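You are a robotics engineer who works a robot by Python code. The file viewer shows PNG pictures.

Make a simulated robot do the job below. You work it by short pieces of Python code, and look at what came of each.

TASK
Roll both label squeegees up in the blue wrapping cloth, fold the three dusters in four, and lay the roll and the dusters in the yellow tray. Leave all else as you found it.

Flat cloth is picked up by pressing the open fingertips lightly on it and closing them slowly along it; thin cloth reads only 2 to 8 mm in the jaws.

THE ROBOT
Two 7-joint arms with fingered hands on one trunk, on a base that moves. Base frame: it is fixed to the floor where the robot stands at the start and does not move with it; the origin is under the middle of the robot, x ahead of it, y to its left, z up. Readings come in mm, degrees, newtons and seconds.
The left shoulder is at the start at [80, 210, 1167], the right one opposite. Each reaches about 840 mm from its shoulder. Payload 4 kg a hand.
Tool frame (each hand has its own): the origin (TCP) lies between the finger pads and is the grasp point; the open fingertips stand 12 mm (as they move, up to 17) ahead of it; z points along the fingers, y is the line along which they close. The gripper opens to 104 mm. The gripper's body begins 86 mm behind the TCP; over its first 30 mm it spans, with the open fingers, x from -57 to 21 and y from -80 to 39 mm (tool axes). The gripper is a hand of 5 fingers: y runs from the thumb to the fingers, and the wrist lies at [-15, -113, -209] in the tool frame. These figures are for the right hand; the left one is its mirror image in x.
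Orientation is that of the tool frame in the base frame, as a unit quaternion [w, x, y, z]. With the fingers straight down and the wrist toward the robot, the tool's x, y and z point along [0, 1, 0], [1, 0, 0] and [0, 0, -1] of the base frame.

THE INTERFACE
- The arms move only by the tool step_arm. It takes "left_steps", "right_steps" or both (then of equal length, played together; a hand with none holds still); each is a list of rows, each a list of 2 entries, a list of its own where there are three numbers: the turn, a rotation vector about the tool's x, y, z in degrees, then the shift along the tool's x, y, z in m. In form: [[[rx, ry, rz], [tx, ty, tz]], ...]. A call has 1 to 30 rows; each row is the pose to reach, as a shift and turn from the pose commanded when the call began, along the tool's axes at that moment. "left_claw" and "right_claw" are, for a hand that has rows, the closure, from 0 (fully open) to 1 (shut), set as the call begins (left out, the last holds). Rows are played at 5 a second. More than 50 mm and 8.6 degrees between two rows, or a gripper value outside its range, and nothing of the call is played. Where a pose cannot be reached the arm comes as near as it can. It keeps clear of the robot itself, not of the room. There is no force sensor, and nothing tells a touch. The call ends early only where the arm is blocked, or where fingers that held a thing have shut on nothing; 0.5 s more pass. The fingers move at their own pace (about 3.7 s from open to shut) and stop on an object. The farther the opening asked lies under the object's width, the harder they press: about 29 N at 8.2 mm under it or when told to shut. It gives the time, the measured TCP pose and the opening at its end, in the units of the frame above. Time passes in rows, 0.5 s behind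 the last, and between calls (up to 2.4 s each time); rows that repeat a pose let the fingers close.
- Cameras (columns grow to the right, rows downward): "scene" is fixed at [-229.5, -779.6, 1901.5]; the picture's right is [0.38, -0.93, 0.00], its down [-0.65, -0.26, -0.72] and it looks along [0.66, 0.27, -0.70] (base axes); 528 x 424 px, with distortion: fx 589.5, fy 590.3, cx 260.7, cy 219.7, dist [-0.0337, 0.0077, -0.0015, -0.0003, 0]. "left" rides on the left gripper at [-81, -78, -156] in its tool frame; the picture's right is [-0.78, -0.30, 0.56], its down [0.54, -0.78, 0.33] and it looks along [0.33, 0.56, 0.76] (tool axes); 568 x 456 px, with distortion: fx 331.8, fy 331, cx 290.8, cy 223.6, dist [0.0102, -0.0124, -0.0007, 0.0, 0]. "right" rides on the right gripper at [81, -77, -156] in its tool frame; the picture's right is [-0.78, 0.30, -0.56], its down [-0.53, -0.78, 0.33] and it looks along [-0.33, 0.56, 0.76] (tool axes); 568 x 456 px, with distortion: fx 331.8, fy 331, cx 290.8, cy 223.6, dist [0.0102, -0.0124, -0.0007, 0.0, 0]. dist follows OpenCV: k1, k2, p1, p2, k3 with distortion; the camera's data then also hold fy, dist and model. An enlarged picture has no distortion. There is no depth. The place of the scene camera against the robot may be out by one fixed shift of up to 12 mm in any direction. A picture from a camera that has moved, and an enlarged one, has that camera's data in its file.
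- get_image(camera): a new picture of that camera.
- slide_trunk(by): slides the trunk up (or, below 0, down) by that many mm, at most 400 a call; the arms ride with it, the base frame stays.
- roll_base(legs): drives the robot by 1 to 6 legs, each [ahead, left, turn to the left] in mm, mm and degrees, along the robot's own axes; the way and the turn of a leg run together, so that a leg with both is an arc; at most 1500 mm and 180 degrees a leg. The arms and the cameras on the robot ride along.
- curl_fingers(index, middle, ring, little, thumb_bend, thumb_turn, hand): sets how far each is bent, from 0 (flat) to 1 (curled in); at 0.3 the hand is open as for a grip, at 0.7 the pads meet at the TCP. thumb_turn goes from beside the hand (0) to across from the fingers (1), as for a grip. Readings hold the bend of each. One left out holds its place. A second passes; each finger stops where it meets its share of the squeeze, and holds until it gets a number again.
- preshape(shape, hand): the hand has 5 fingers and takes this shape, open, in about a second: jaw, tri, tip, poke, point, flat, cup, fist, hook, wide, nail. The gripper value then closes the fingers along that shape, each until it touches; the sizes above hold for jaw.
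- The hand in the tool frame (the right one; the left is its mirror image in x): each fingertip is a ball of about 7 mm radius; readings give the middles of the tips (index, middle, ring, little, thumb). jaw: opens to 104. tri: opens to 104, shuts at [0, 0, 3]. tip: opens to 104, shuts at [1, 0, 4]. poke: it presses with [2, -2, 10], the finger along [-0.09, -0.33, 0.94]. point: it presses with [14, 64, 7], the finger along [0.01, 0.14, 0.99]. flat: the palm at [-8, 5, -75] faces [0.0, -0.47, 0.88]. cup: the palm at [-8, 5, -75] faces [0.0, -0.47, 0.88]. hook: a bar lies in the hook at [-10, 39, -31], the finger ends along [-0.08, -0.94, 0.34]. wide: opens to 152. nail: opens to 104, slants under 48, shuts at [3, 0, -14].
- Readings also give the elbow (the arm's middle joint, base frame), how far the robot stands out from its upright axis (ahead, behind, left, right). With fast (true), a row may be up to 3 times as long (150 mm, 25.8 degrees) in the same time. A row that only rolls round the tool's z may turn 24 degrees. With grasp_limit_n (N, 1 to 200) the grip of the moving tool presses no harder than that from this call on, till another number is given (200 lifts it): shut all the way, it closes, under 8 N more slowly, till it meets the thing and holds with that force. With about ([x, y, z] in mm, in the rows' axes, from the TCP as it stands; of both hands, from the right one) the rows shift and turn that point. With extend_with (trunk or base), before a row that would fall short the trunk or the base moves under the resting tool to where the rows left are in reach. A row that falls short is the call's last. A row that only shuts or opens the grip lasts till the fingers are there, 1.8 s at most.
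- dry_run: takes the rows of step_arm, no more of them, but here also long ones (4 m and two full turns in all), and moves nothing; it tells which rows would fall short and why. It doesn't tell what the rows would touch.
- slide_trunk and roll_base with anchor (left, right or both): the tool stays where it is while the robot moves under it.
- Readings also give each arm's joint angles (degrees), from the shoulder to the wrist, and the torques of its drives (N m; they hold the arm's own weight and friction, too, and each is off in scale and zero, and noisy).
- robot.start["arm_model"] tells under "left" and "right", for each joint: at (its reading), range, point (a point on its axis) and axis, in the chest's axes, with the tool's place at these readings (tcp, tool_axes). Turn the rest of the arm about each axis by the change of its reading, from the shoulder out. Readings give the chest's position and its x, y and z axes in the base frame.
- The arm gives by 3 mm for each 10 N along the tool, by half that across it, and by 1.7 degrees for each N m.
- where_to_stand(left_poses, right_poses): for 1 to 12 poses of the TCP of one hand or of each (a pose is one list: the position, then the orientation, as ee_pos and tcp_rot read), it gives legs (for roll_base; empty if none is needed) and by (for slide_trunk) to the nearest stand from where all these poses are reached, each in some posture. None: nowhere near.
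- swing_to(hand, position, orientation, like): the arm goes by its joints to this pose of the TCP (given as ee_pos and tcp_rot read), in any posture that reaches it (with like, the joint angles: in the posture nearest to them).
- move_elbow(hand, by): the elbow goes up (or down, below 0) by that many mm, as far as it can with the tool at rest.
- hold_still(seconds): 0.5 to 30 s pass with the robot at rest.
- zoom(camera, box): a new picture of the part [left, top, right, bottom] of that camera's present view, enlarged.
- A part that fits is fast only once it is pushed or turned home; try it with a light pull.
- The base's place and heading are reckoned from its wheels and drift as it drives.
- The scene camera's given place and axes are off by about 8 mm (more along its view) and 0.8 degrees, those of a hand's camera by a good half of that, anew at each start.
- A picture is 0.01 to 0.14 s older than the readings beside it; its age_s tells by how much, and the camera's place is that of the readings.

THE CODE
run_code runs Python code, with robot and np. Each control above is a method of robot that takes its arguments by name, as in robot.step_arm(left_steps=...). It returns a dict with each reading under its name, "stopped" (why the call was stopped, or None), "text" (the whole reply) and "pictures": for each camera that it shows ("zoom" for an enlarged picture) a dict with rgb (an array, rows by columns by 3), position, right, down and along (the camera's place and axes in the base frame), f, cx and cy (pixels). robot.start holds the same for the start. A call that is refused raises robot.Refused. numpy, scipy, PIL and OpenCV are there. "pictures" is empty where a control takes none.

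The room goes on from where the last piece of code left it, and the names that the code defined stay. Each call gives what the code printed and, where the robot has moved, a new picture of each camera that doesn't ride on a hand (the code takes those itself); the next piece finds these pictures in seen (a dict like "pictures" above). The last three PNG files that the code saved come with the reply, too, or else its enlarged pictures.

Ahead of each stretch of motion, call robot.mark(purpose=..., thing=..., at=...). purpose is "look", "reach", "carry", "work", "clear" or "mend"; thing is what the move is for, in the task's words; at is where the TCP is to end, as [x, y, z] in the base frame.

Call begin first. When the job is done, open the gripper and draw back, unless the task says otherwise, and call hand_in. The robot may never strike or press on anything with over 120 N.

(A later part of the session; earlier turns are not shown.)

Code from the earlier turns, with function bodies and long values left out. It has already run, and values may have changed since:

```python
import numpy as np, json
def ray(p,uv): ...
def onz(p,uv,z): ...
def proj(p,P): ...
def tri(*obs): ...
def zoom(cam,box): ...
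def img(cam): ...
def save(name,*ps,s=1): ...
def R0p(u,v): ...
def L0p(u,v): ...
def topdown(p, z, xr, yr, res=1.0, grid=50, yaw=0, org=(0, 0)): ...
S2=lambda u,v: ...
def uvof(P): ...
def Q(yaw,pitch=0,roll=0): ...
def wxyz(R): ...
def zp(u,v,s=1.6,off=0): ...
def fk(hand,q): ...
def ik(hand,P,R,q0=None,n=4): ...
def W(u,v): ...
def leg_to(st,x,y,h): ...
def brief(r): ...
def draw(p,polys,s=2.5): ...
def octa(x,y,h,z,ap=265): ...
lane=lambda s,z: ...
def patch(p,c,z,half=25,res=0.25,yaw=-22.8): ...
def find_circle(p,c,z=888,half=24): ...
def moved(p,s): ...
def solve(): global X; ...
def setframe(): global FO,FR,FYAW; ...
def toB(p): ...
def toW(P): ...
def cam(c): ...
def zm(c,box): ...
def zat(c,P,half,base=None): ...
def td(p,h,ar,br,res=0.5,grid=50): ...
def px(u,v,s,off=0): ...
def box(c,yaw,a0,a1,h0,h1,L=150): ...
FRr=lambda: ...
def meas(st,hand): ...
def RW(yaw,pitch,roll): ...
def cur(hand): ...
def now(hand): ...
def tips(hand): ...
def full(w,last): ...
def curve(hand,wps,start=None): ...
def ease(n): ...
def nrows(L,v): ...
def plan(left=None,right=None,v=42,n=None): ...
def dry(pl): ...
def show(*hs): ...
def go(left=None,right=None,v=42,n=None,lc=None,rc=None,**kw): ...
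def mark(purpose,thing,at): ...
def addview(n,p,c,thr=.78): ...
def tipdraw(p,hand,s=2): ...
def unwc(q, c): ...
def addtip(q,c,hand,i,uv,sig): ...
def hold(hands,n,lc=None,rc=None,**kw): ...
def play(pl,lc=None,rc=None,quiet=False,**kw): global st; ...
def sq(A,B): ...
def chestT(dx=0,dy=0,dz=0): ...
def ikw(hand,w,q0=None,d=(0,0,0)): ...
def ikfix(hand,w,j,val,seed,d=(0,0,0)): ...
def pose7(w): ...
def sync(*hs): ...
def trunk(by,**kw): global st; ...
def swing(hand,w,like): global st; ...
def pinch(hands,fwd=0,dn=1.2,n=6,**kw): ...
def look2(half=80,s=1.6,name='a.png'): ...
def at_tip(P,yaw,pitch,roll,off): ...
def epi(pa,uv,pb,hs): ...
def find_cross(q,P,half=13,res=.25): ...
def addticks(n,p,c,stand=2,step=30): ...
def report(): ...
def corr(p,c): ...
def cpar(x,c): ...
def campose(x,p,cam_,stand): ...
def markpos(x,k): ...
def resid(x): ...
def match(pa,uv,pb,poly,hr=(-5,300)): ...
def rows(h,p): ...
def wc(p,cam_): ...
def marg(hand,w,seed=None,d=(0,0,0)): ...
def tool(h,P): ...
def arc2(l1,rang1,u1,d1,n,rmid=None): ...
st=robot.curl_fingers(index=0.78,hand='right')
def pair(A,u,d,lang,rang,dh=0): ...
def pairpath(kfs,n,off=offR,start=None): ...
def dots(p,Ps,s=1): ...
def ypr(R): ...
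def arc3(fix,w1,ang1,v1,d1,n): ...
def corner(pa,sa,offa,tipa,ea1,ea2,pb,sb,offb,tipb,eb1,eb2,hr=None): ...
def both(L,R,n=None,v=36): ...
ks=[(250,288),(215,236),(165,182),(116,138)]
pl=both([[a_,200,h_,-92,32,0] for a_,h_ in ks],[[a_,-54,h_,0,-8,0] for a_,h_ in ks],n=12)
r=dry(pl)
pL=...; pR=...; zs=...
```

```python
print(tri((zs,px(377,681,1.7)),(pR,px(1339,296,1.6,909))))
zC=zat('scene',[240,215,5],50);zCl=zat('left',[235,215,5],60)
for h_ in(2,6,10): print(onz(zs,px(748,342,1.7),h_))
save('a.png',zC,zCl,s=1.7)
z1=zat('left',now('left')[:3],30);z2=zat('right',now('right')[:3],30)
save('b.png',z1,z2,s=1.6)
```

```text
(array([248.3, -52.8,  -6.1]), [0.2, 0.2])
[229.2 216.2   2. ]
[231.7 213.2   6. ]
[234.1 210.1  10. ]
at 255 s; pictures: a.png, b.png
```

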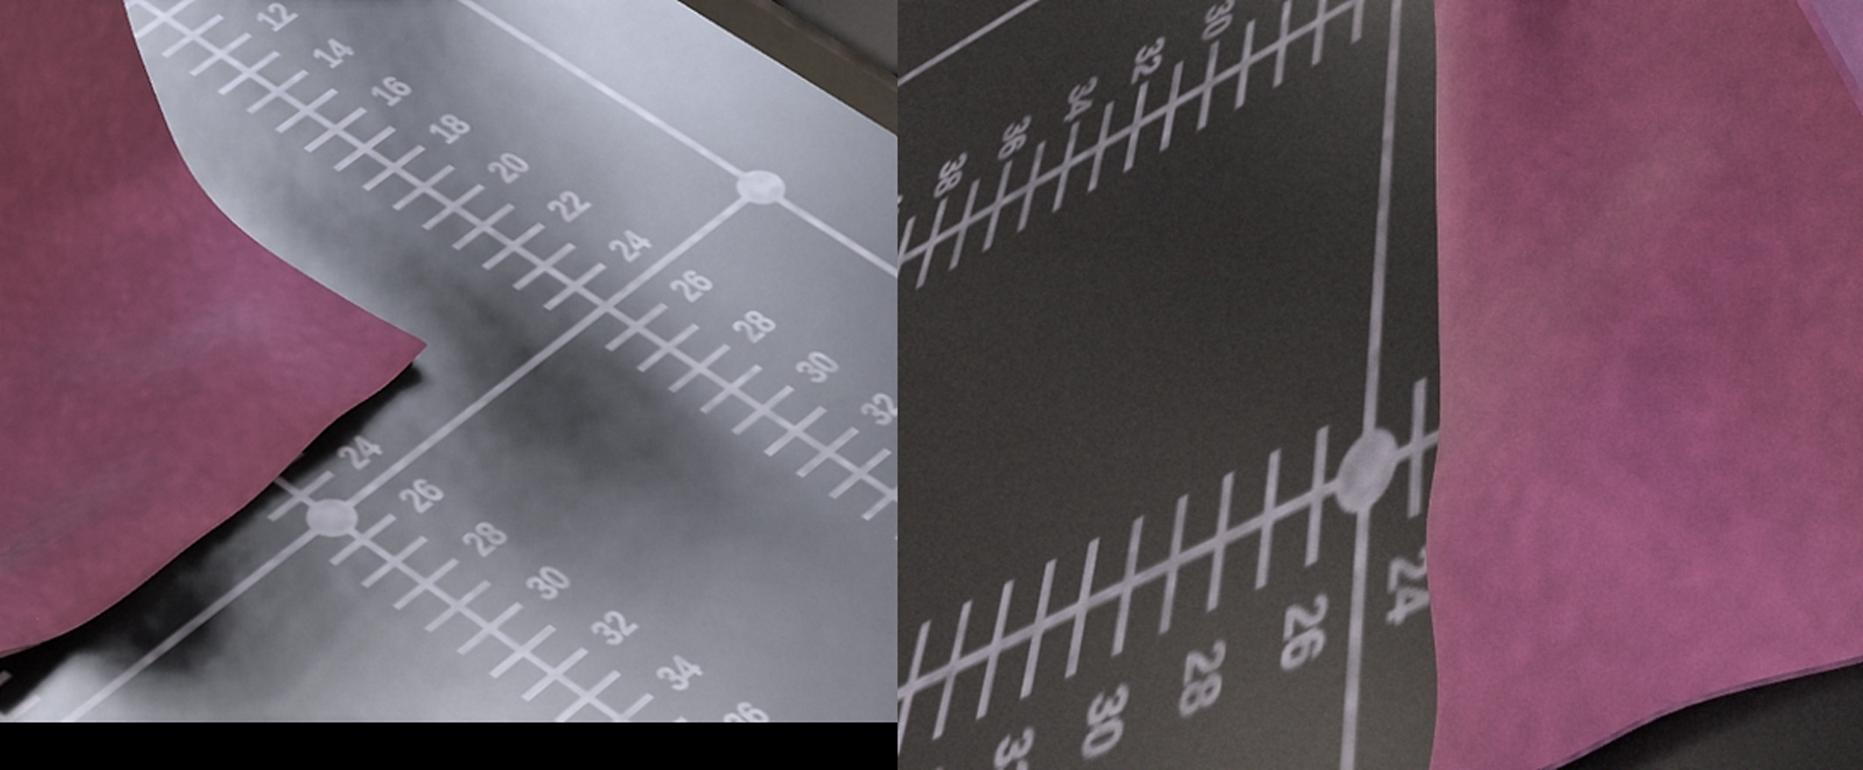

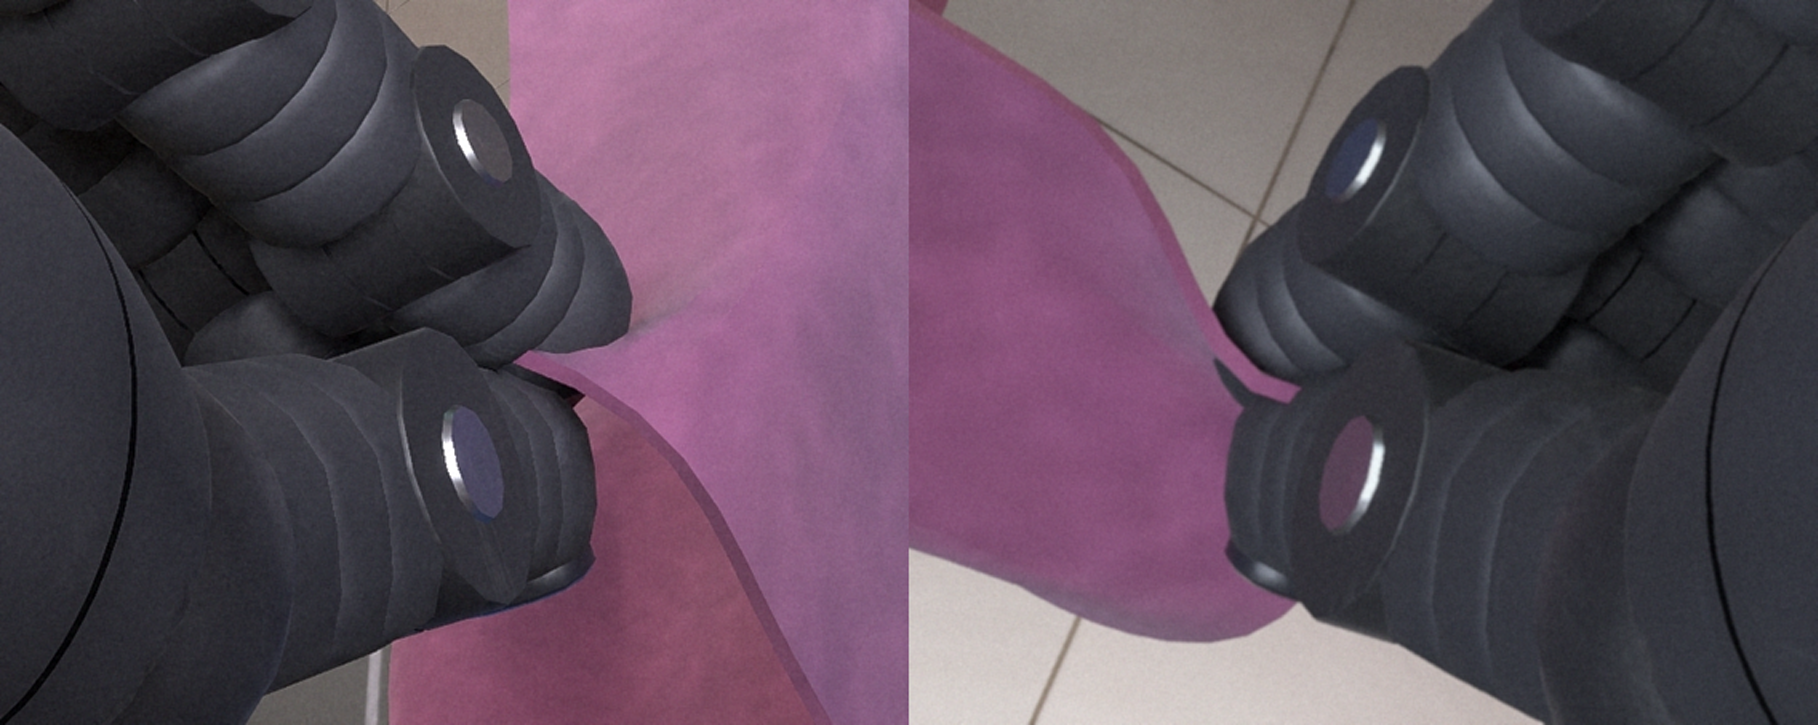

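```python
pl=both([[100,176,118,-90,31,0]],[[100,-79,118,0,-12,0]],n=4)
mark('work','pink duster',pl['right'][-1])
play(pl)
zs=zat('scene',[170,60,50],210);pL=cam('left');pR=cam('right')
save('a.png',zs,s=1.7);save('b.png',pL,pR,s=1.6)
```

```text
t=256.3 left now [ 98.9 176.1 118.3 -89.9  31.3  -0.2] err [-1.1  0.1  0.3] open 0.0
t=256.3 right now [ 99.5 -78.2 118.2   0.1 -11.9   0.1] err [-0.5  0.8  0.2] open 0.0
at 256 s; pictures: scene, a.png, b.png
```

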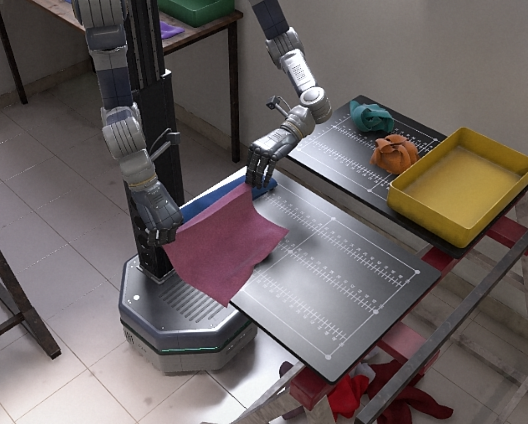

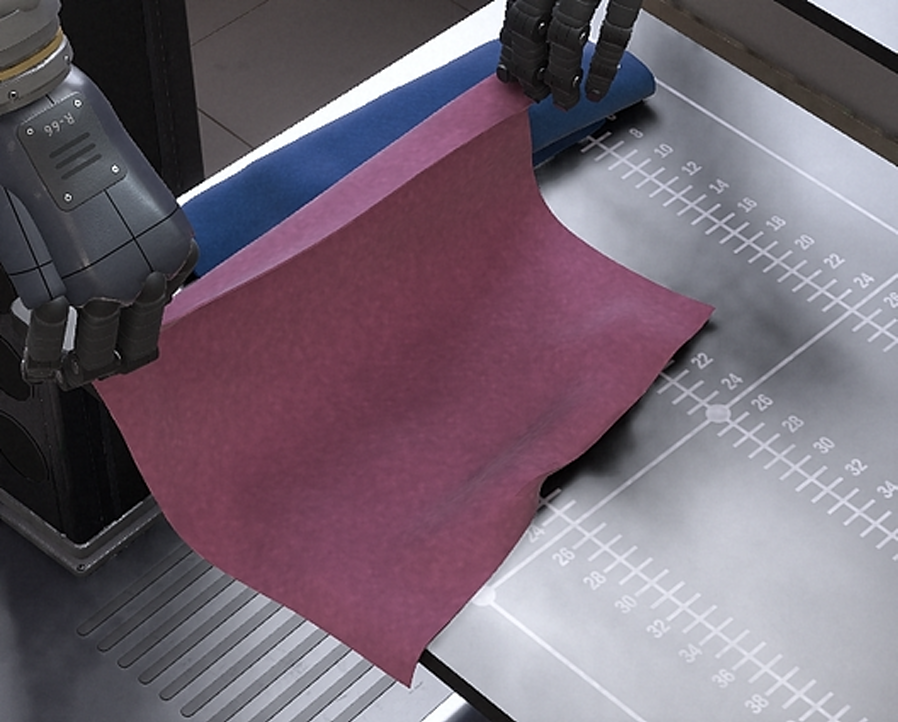

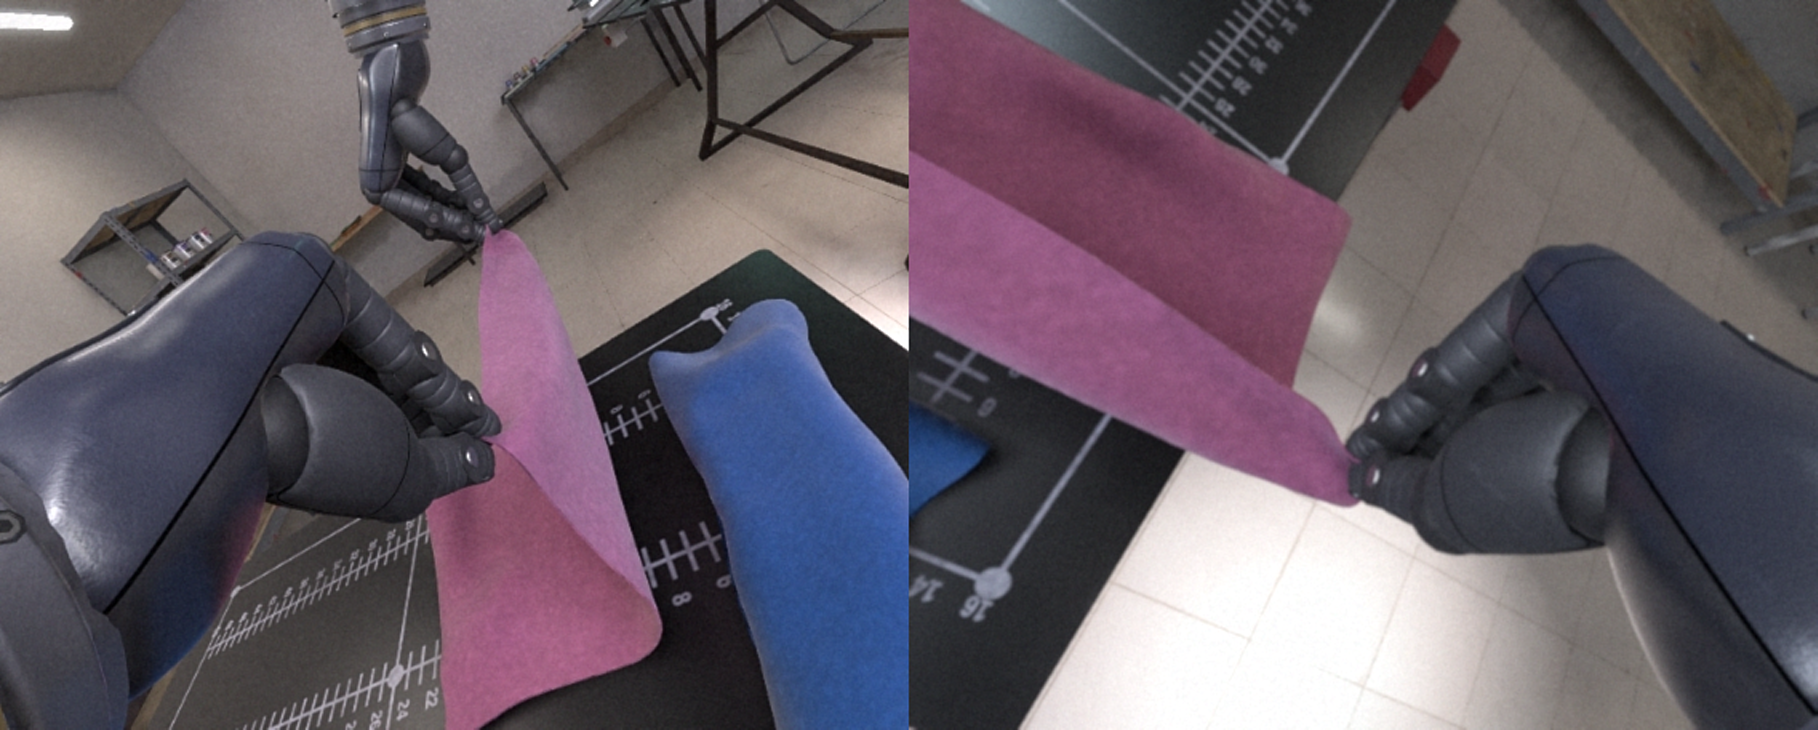

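```python
Bb,e=tri((zs,px(411,687,1.7)),(pR,px(1350,215,1.6,909)));Cb=onz(zs,px(714,308,1.7),7);print(Bb,e,Cb,np.linalg.norm(Bb-Cb))
pr_=[px(u,v,1.6,909) for u,v in[(1350,215),(1340,250),(1322,290),(1305,345),(1293,388)]]
for q in[(350,645),(290,608),(235,578),(200,555)]: print(match(zs,px(*q,1.7),pR,pr_,(-30,40)))
for q in[(650,282),(600,252)]: print(onz(zs,px(*q,1.7),2))
print(onz(pL,px(640,660,1.6),3),onz(pL,px(540,692,1.6),2))
```

```text
[260.5 -53.   -8.6] [1.1, 1.1] [204.5 206.5   7. ] 265.8566859149377
(array([224.2, -58.1,  -7. ]), np.float64(0.1))
(array([189., -63.,  -7.]), np.float64(0.1))
(array([158. , -69.4,  -6.5]), np.float64(0.1))
(array([138.8, -73.8,  -2.5]), np.float64(2.4))
[165.7 201.1   2. ]
[132.5 199.    2. ]
[101.6 199.9   3. ] [150.6 197.4   2. ]
at 256 s; pictures: none, as the robot has not moved
```

```python
L=[[135,186,99,-86,30,0],[172,194,63,-82,29,0],[196,199,19.5,-80,28,0]]
R=[[160,-67,105,4,-18,0],[218,-56,67,8,-25,0],[249,-50,16,10,-30,0]]
pl=both(L,R,n=11)
d_=np.linalg.norm(pl['left'][:,:3]-pl['right'][:,:3],axis=1);print(d_)
print(marg('left',L[-1]),marg('right',R[-1]))
r=dry(pl)
if 'short' not in r['text'] and d_.max()<258:
    mark('work','pink duster',pl['right'][-1])
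    play(pl)
    zs=zat('scene',[170,60,10],190);pL=cam('left');pR=cam('right')
    save('a.png',zs,s=1.7);save('b.png',pL,pR,s=1.6)
```

```text
[255.  255.1 255.2 255.  254.7 254.5 254.4 254.4 254.5 254.6 254.6]
(42, array([  9.,  33., -49.,  44., 100., -53., -99.]), array([-86., 510., 244.])) (36, array([ 19.,  39.,  -6.,  46.,   7., -79., -22.]), array([-37.,  -7., 260.]))
every row is in reach
left fingertips at the last pose, as now bent (base frame): [[742.0, -456.0, 900.0], [740.0, -473.0, 898.0], [739.0, -490.0, 902.0], [739.0, -506.0, 914.0], [749.0, -466.0, 895.0]]
right fingertips at the last pose, as now bent (base frame): [[497.0, -422.0, 894.0], [483.0, -416.0, 895.0], [466.0, -415.0, 899.0], [450.0, -419.0, 908.0], [494.0, -413.0, 899.0]]
t=259.0 left now [195.7 198.9  19.9 -79.8  28.1   0. ] err [-0.3 -0.1  0.4] open 0.0
t=259.0 right now [248.4 -49.4  15.8  10.1 -30.    0.1] err [-0.6  0.6 -0.2] open 0.0
at 259 s; pictures: scene, a.png, b.png
```

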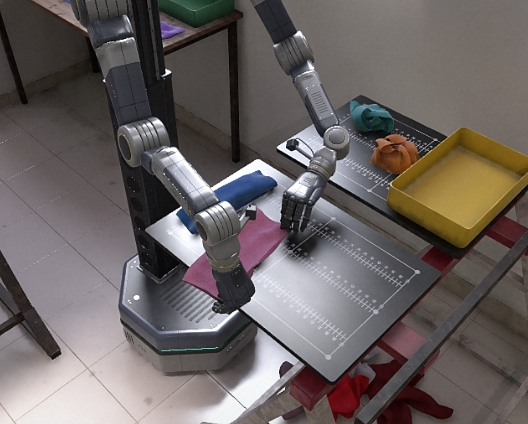

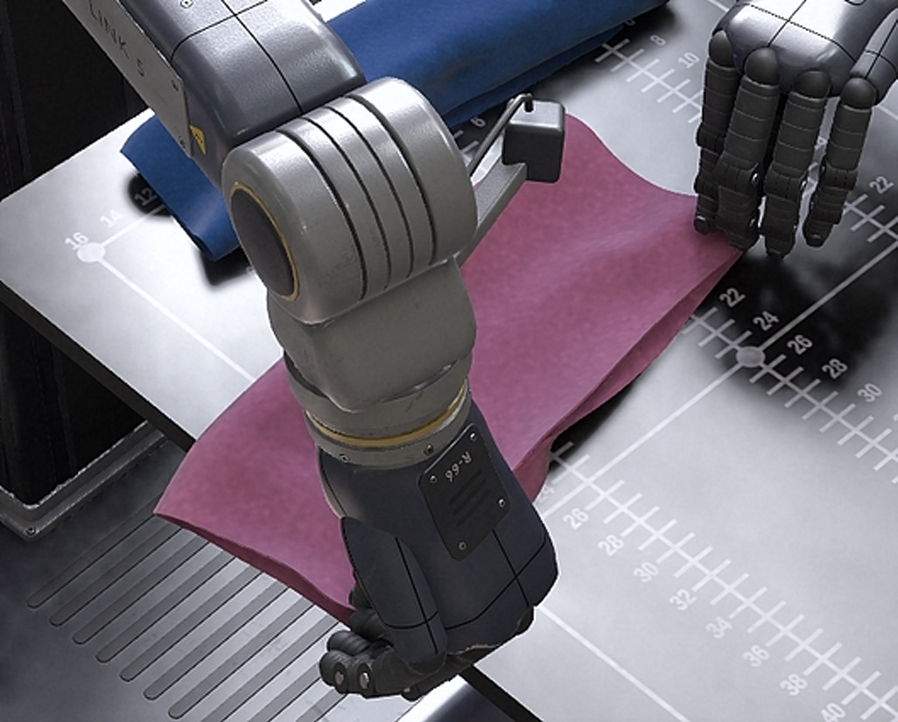

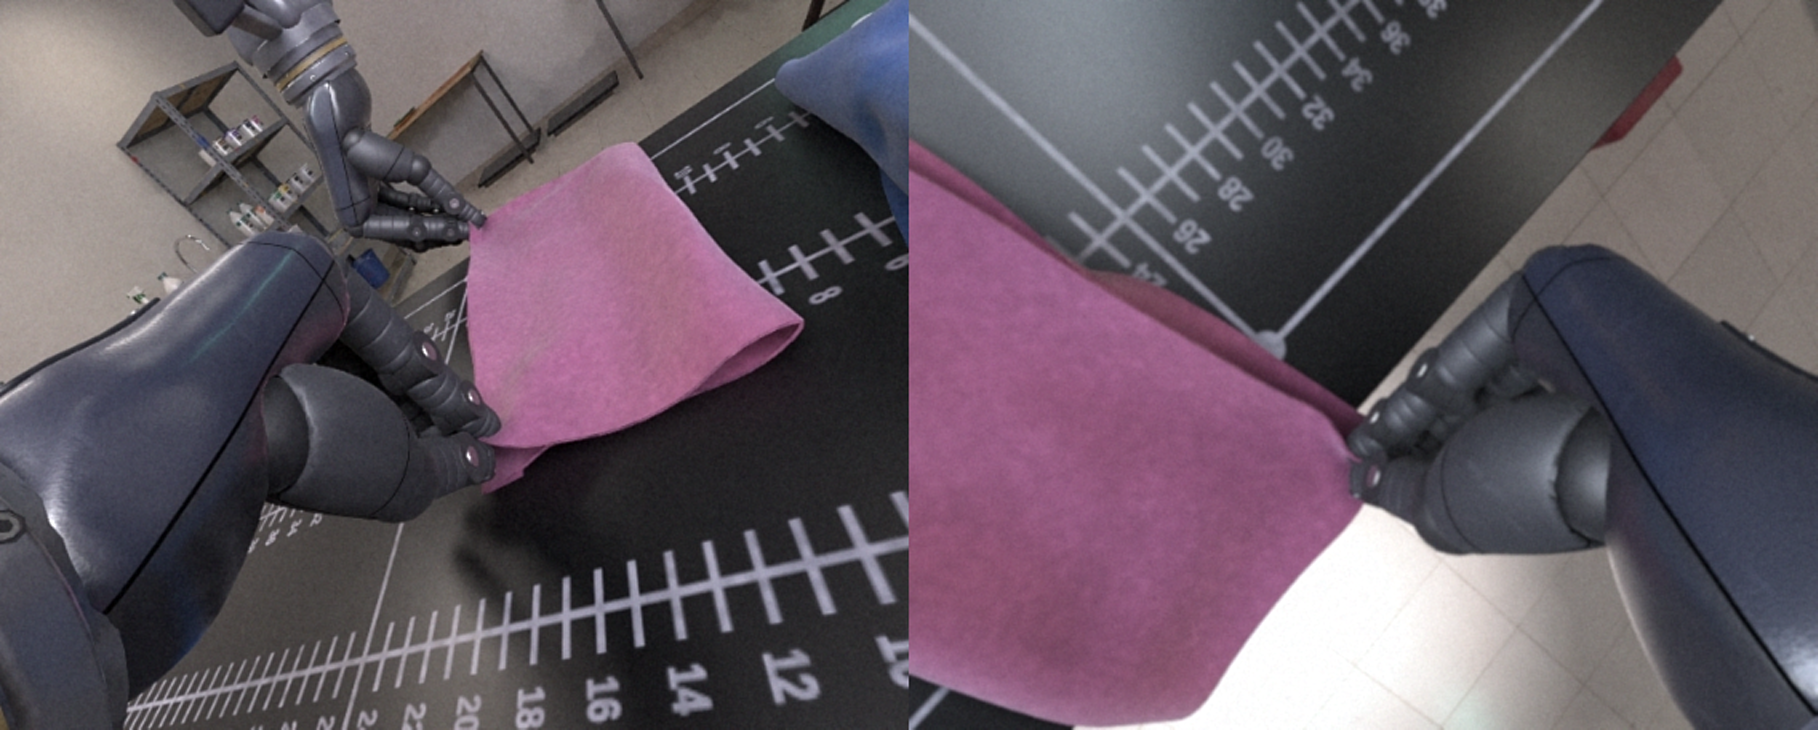

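```python
l=cur('left');r_=cur('right')
wl=[150,330,320,-45,15,0];wr=[188,-88,200,86,38,0]
print(marg('right',wr),marg('right',[190,-52,0,88,42,0],d=(0,0,-170)),marg('left',wl))
P2=plan(left=[l+[0,30,22,0,0,0],[180,270,150,-65,22,0],wl],right=[r_+[26,0,22,0,0,0],[255,-65,110,35,0,0],wr],v=42)
pl={'left':np.vstack([l+[0,1,1,0,0,0],l+[0,4,3,0,0,0],l+[0,11,6,0,0,0],P2['left'][1:]]),'right':np.vstack([r_+[1,0,1,0,0,0],r_+[4,0,3,0,0,0],r_+[10,0,6,0,0,0],P2['right'][1:]])}
print(pl['left'][:6,:3],pl['right'][:6,:3],len(pl['left']))
r=dry(pl)
```

```text
(11, array([  63.,   67.,  -88.,   32.,  144., -104., -114.]), array([ -80., -204.,  386.])) (10, array([  58.,   62.,  -87.,   28.,  144., -105., -118.]), array([ -65., -183.,  192.])) (29, array([ 42.,  45., -58., 118.,  54., -80.,  -0.]), array([-97., 620., 284.]))
[[196.  200.   20.5]
 [196.  203.   22.5]
 [196.  210.   25.5]
 [196.  215.1  29.1]
 [196.  229.1  41.6]
 [194.8 240.2  60.4]] [[250.  -50.   17. ]
 [253.  -50.   19. ]
 [259.  -50.   22. ]
 [274.8 -50.   37.1]
 [272.8 -51.9  62.2]
 [269.6 -54.6  75.1]] 20
every row is in reach
left fingertips at the last pose, as now bent (base frame): [[878.0, -464.0, 1199.0], [886.0, -479.0, 1198.0], [894.0, -494.0, 1203.0], [901.0, -507.0, 1215.0], [890.0, -467.0, 1197.0]]
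right fingertips at the last pose, as now bent (base frame): [[487.0, -348.0, 1082.0], [478.0, -361.0, 1079.0], [468.0, -375.0, 1083.0], [457.0, -386.0, 1094.0], [478.0, -350.0, 1077.0]]
at 259 s; pictures: scene
```

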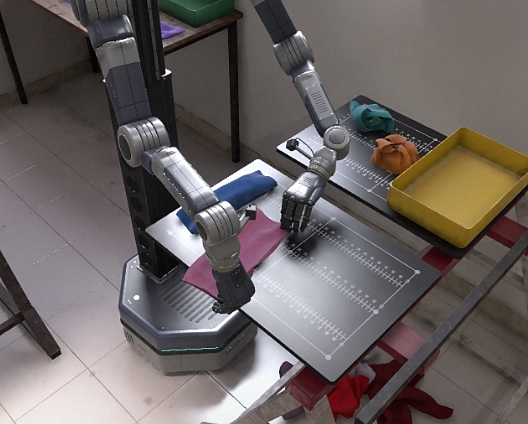

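```python
mark('clear','pink duster',wr)
play(pl,lc=.68,rc=.55)
zs=zat('scene',[170,60,10],190);pL=cam('left');pR=cam('right')
save('a.png',zs,s=1.7);save('b.png',pL,pR,s=1.6)
print(st['right_joint angles'],toW(st['right_elbow']),toW(st['left_elbow']))
```

```text
t=263.9 left now [149.7 330.1 319.9 -44.9  15.   -0.2] err [-0.3  0.1 -0.1] open 32.2
t=263.9 right now [187.9 -87.7 200.4  86.   38.1   0. ] err [-0.1  0.3  0.4] open 46.7
[56.0, 54.3, -37.1, 33.9, 99.3, -115.3, -105.6] [ -73.2 -152.   316.4] [-101.6  627.4  290.4]
at 264 s; pictures: scene, a.png, b.png
```

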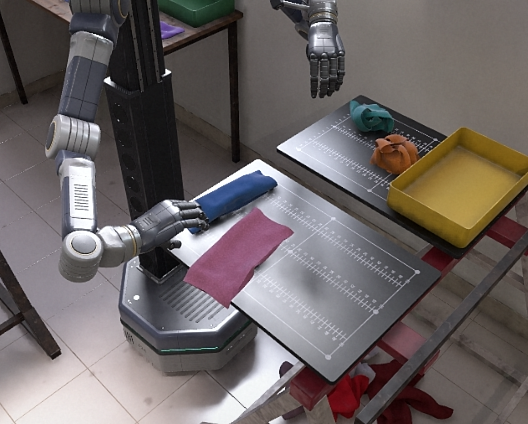

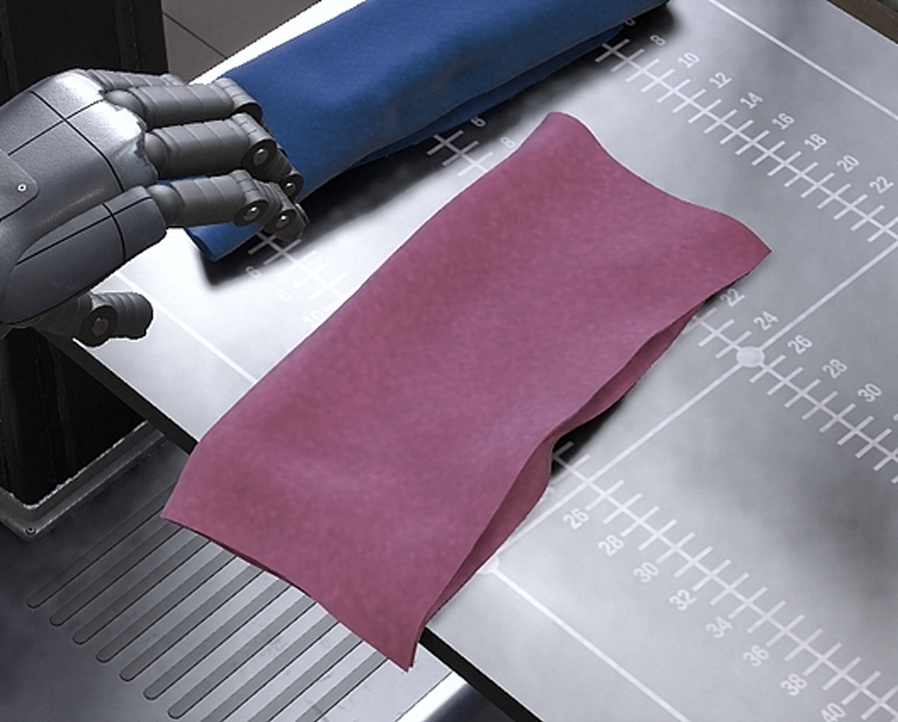

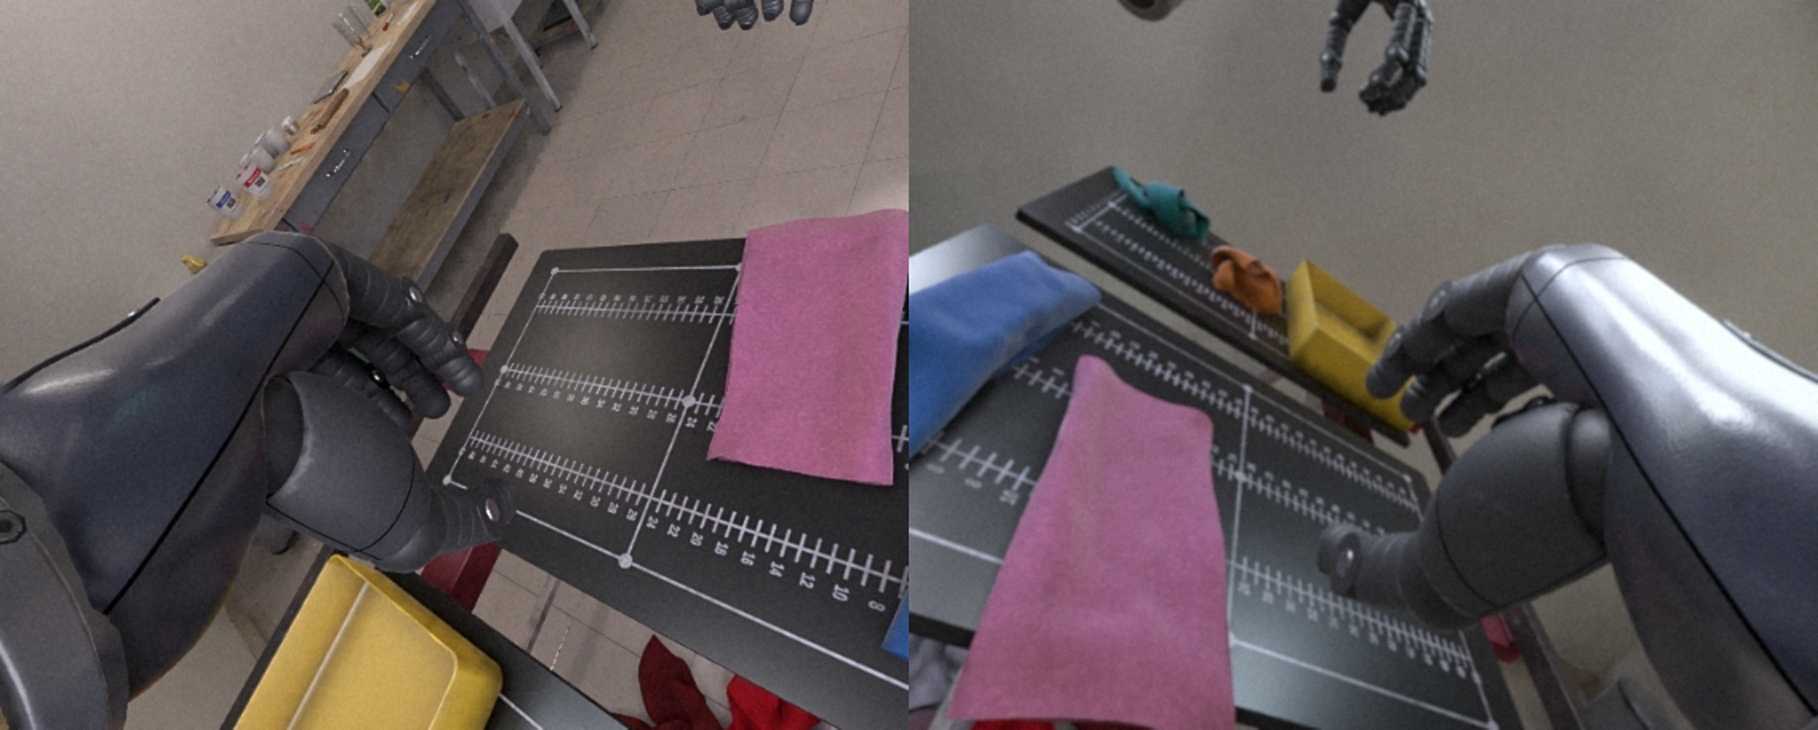

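```python
zEs=zat('scene',[195,-55,0],90);zEr=zat('right',[195,-55,0],90)
zFs=zat('scene',[140,200,5],90);zFl=zat('left',[140,200,5],90)
save('a.png',zEs,zEr,s=1.7);save('b.png',zFs,zFl,s=1.7)
```

```text
at 264 s; pictures: a.png, b.png
```

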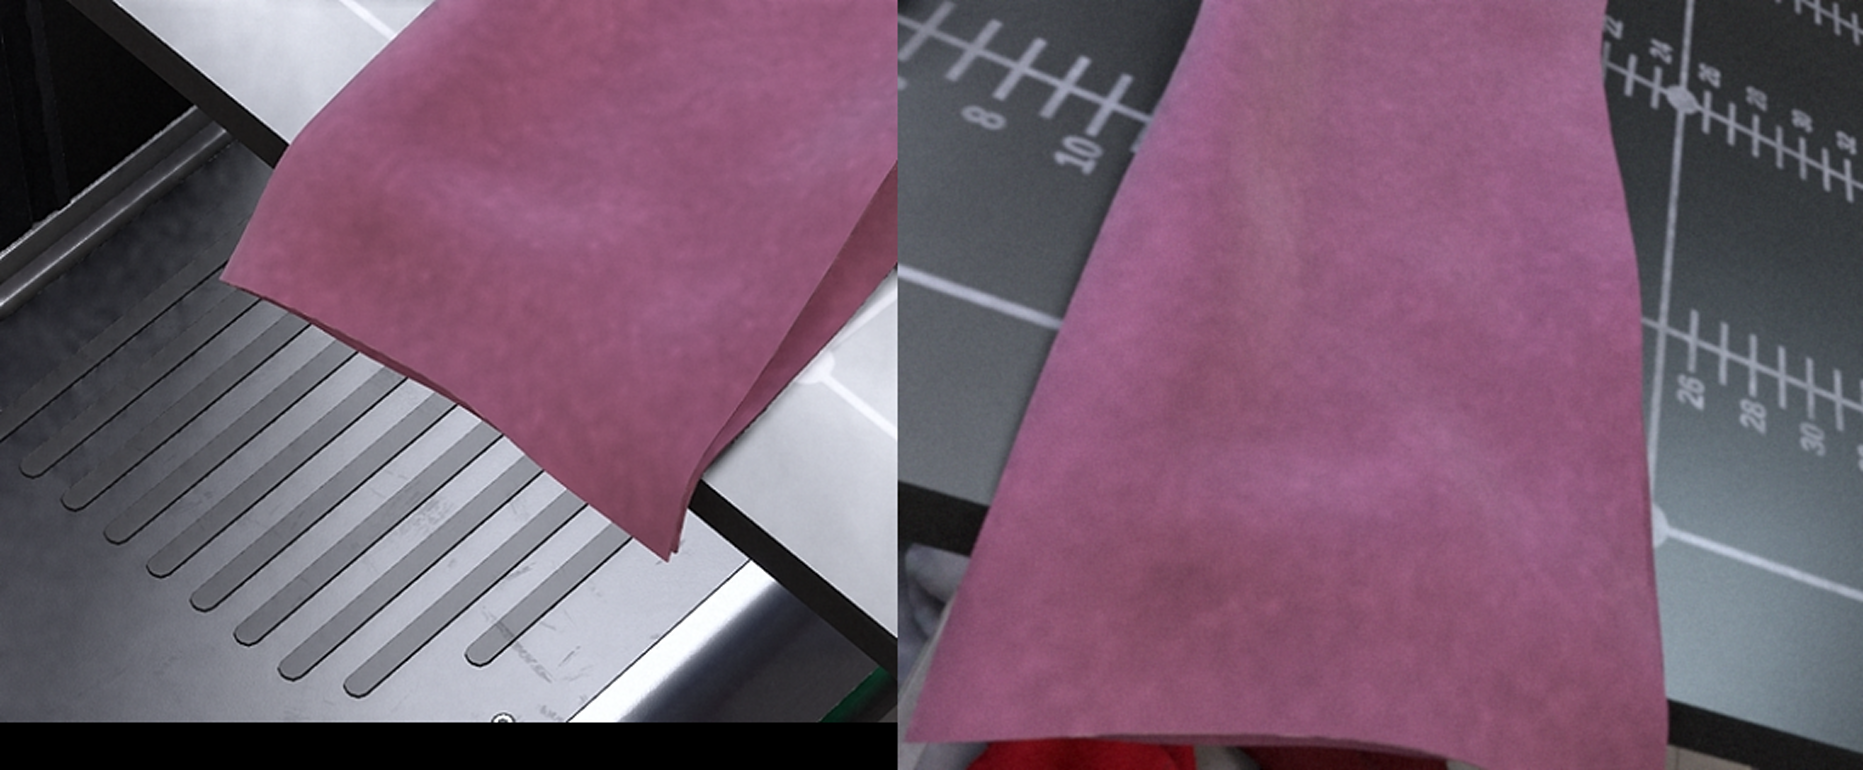

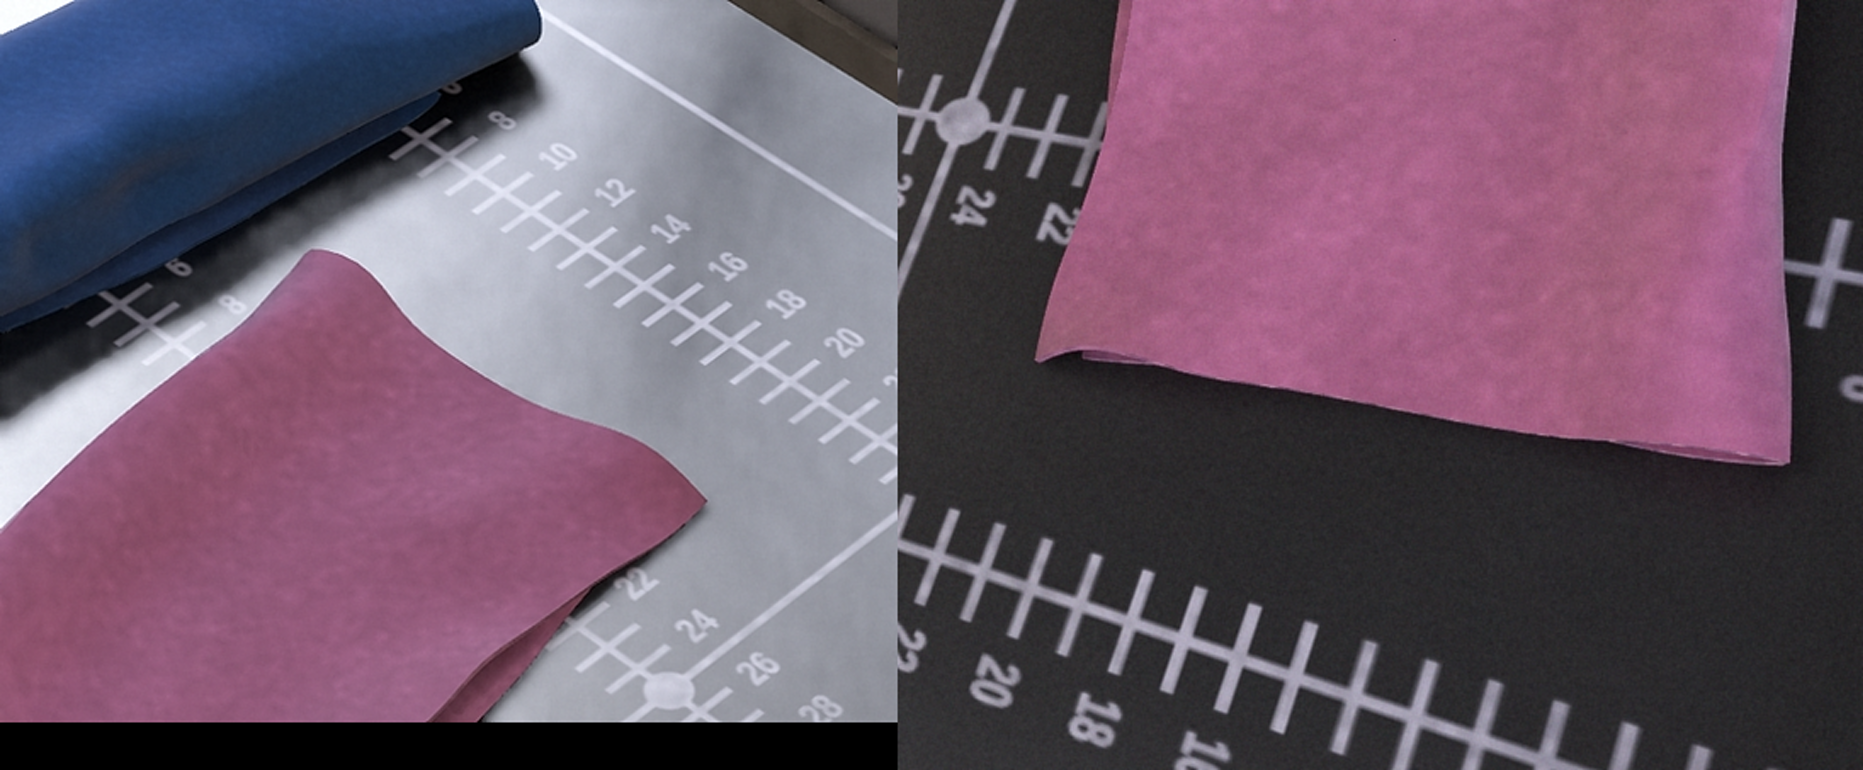

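```python
S1_,e=tri((zEs,px(220,279,1.7)),(zEr,px(903,742,1.7,897.6)));print('right spine',S1_,e)
pe=[px(u,v,1.7,897.6) for u,v in[(903,742),(1100,736),(1250,735),(1380,745),(1470,768)]]
for q in[(320,322),(400,368),(450,395),(500,432)]: print(match(zEs,px(*q,1.7),zEr,pe,(-40,40)))
print('right free',onz(zEs,px(668,561,1.7),-8))
F1,e1=tri((zFs,px(706,502,1.7)),(zFl,px(1035,361,1.7,897.6)));F2,e2=tri((zFs,px(305,253,1.7)),(zFl,px(1790,463,1.7,897.6)));print('left free',F1,e1,'left spine',F2,e2)
q=np.array(st['right_joint angles'])
for w_ in([192,-53,0,88,42,0],[186,-20,60,92,30,0],[170,60,120,96,5,0],[155,140,85,99,-20,0],[147,185,22,100,-35,0]):
    m=marg('right',w_,q,d=(0,0,-170));q=m[1];print(w_,m)
```

```text
right spine [125.1 -67.5 -20.2] [0.9, 0.9]
(array([176.3, -77.3,  17.5]), np.float64(0.0))
(array([193. , -69.2,   9. ]), np.float64(2.4))
(array([197.7, -59.7,  -4.8]), np.float64(5.7))
(array([203.5, -51. , -20.5]), np.float64(1.8))
right free [263.8 -55.4  -8. ]
left free [212.8 212.9  -0.7] [1.0, 1.0] left spine [ 85.5 200.2   8.1] [1.2, 1.2]
[192, -53, 0, 88, 42, 0] (10, array([  57.,   62.,  -87.,   26.,  145., -105., -118.]), array([ -62., -181.,  194.]))
[186, -20, 60, 92, 30, 0] (17, array([ 64.,  62., -74.,  55., 125., -98., -97.]), array([ -91., -196.,  191.]))
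[170, 60, 120, 96, 5, 0] (23, array([ 58.,  69., -69.,  84., 106., -92., -67.]), array([ -57., -194.,  223.]))
[155, 140, 85, 99, -20, 0] (25, array([ 39.,  75., -78.,  93.,  87., -90., -44.]), array([  20., -141.,  254.]))
[147, 185, 22, 100, -35, 0] (27, array([ 23.,  75., -90.,  87.,  76., -88., -32.]), array([ 63., -71., 257.]))
at 264 s; pictures: none, as the robot has not moved
```

```python
mark('reach','pink duster',[188,-88,32])
trunk(-168)
print(cur('right'),cur('left'),st['right_joint angles'],toW(st['right_elbow']),toW(st['left_elbow']))
zEr2=zat('right',[195,-55,0],90);zEs2=zat('scene',[195,-55,0],110)
save('a.png',zEr2,zEs2,s=1.6)
```

```text
[187.5 -87.4  32.7  86.   38.1   0. ] [149.8 330.  152.8 -44.9  15.   -0. ] [56.2, 54.4, -37.7, 34.0, 99.9, -115.2, -105.6] [ -72.9 -153.   148.4] [-100.7  627.8  123.4]
at 266 s; pictures: scene, a.png
```

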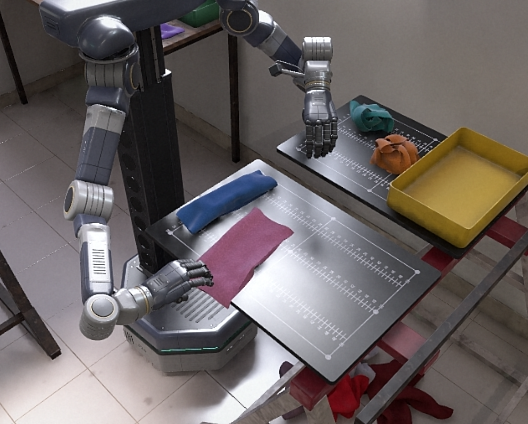

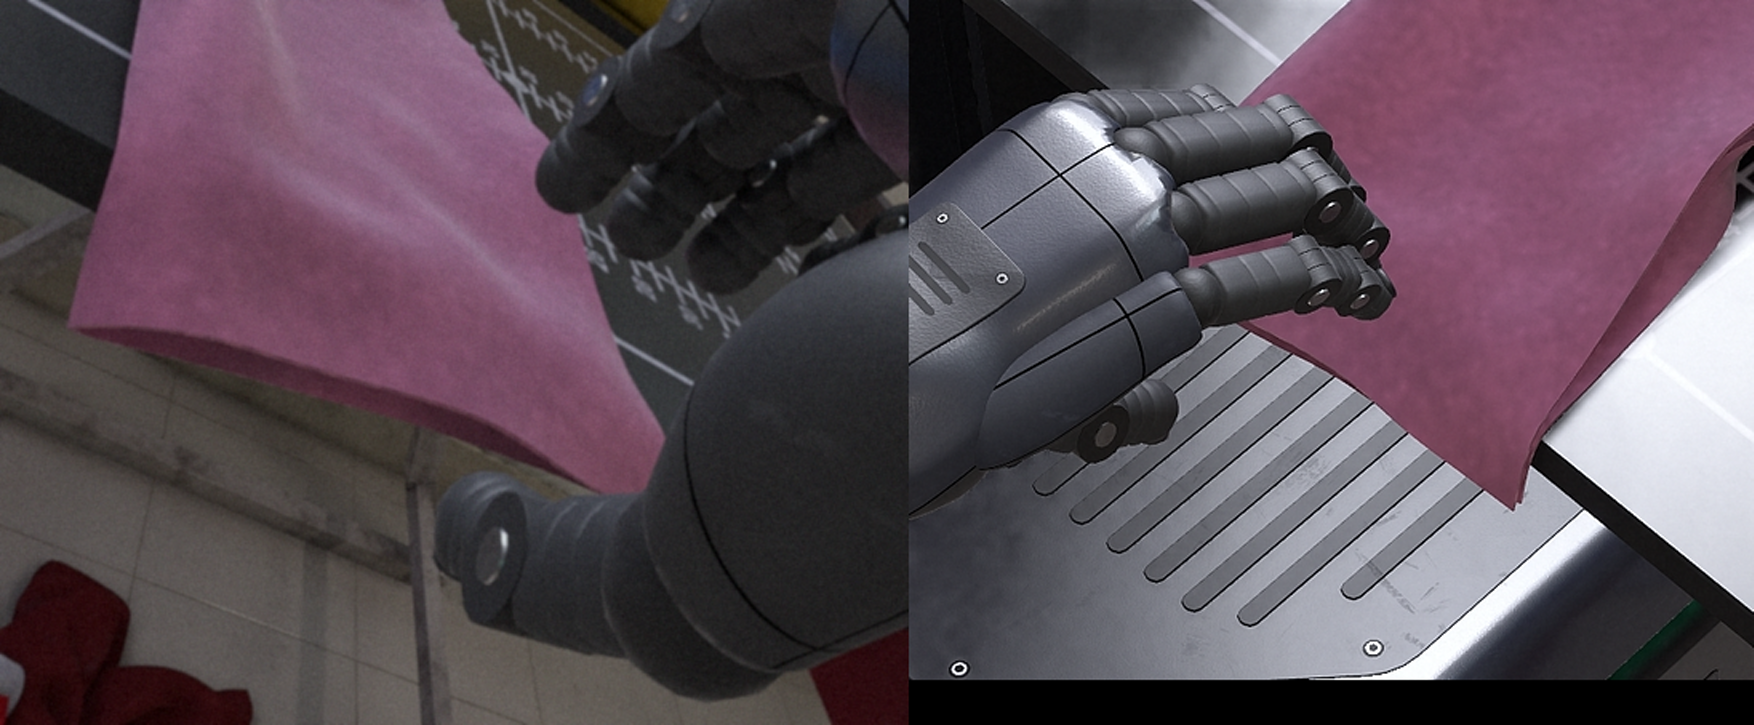

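```python
low=[px(u,v,1.6) for u,v in[(70,328),(200,365),(300,392),(420,425),(520,458),(580,482)]]
top=[px(u,v,1.6) for u,v in[(70,326),(200,337),(300,358),(400,388),(490,422),(580,480),(610,495)]]
for q in[(1150,736),(1250,736),(1330,742),(1400,750)]:
    print('top',match(zEr,px(*q,1.7,897.6),zEr2,top,(-40,40)),'low',match(zEr,px(q[0],q[1]+12,1.7,897.6),zEr2,low,(-40,40)))
print(tri((zEr,px(903,742,1.7,897.6)),(zEr2,px(70,327,1.6))))
for q in[(20,92),(100,142)]: print('edge top',onz(zEr2,px(*q,1.6),0))
print('edge',onz(zEs,px(800,550,1.7),0),onz(zEs,px(200,98,1.7),0))
o_,d_=ray(zEr2,px(50,185,1.6));print(o_+d_*(-40-o_[1])/d_[1])
```

```text
top (array([159.2, -66.5,  -8.2]), np.float64(0.3)) low (array([161.9, -62.9, -17.5]), np.float64(0.4))
top (array([175.1, -63.8,  -6.8]), np.float64(0.5)) low (array([178.5, -59.6, -16.8]), np.float64(0.3))
top (array([189. , -62.4,  -5.5]), np.float64(0.3)) low (array([192.4, -59. , -14.2]), np.float64(0.3))
top (array([202.1, -61.2,  -5. ]), np.float64(0.1)) low (array([205.4, -58.5, -12.8]), np.float64(0.3))
(array([125.9, -69.3, -19.2]), [0.9, 0.9])
edge top [100.6 -41.4   0. ]
edge top [116.3 -43.7   0. ]
edge [286.5 -37.2   0. ] [ 93.6 -44.2   0. ]
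[113.6 -40.  -14.8]
at 266 s; pictures: none, as the robot has not moved
```

```python
pa_=plan(right=[[191,-70,0,87,41,0],[192,-50,-2.5,88,42,0],[192,-28,-2,88,42,0]],n=8)
c0=np.array([192,-28,-2,88,42,0.]);c1=np.array([192,-48.5,9,88,42,0.])
pb_={'right':np.array([c0+(c1-c0)*min(1,(i+1)/10) for i in range(12)])}
r=dry({'right':np.vstack([pa_['right'],pb_['right']])})
if 'short' not in r['text']:
    mark('reach','pink duster',c0)
    play(pa_,rc=.44)
    print(tips('right'),st['right_joint angles'])
    save('a.png',zat('right',[195,-50,0],70),zat('scene',[195,-50,0],80),s=1.6)
```

```text
every row is in reach
right fingertips at the last pose, as now bent (base frame): [[540.0, -373.0, 908.0], [534.0, -388.0, 909.0], [525.0, -402.0, 912.0], [513.0, -414.0, 922.0], [495.0, -359.0, 867.0]]
t=268.4 right now [192.1 -27.9  -3.1  87.9  41.8  -0. ] err [ 0.1  0.1 -1.1] open 57.0
[[187.2   0.9  18.8]
 [204.2   1.7  18.3]
 [219.8  -1.5  22. ]
 [234.3  -8.1  32.4]
 [190.1 -53.3 -29.9]] [51.1, 48.0, -36.4, 34.9, 99.4, -111.7, -108.0]
at 268 s; pictures: scene, a.png
```

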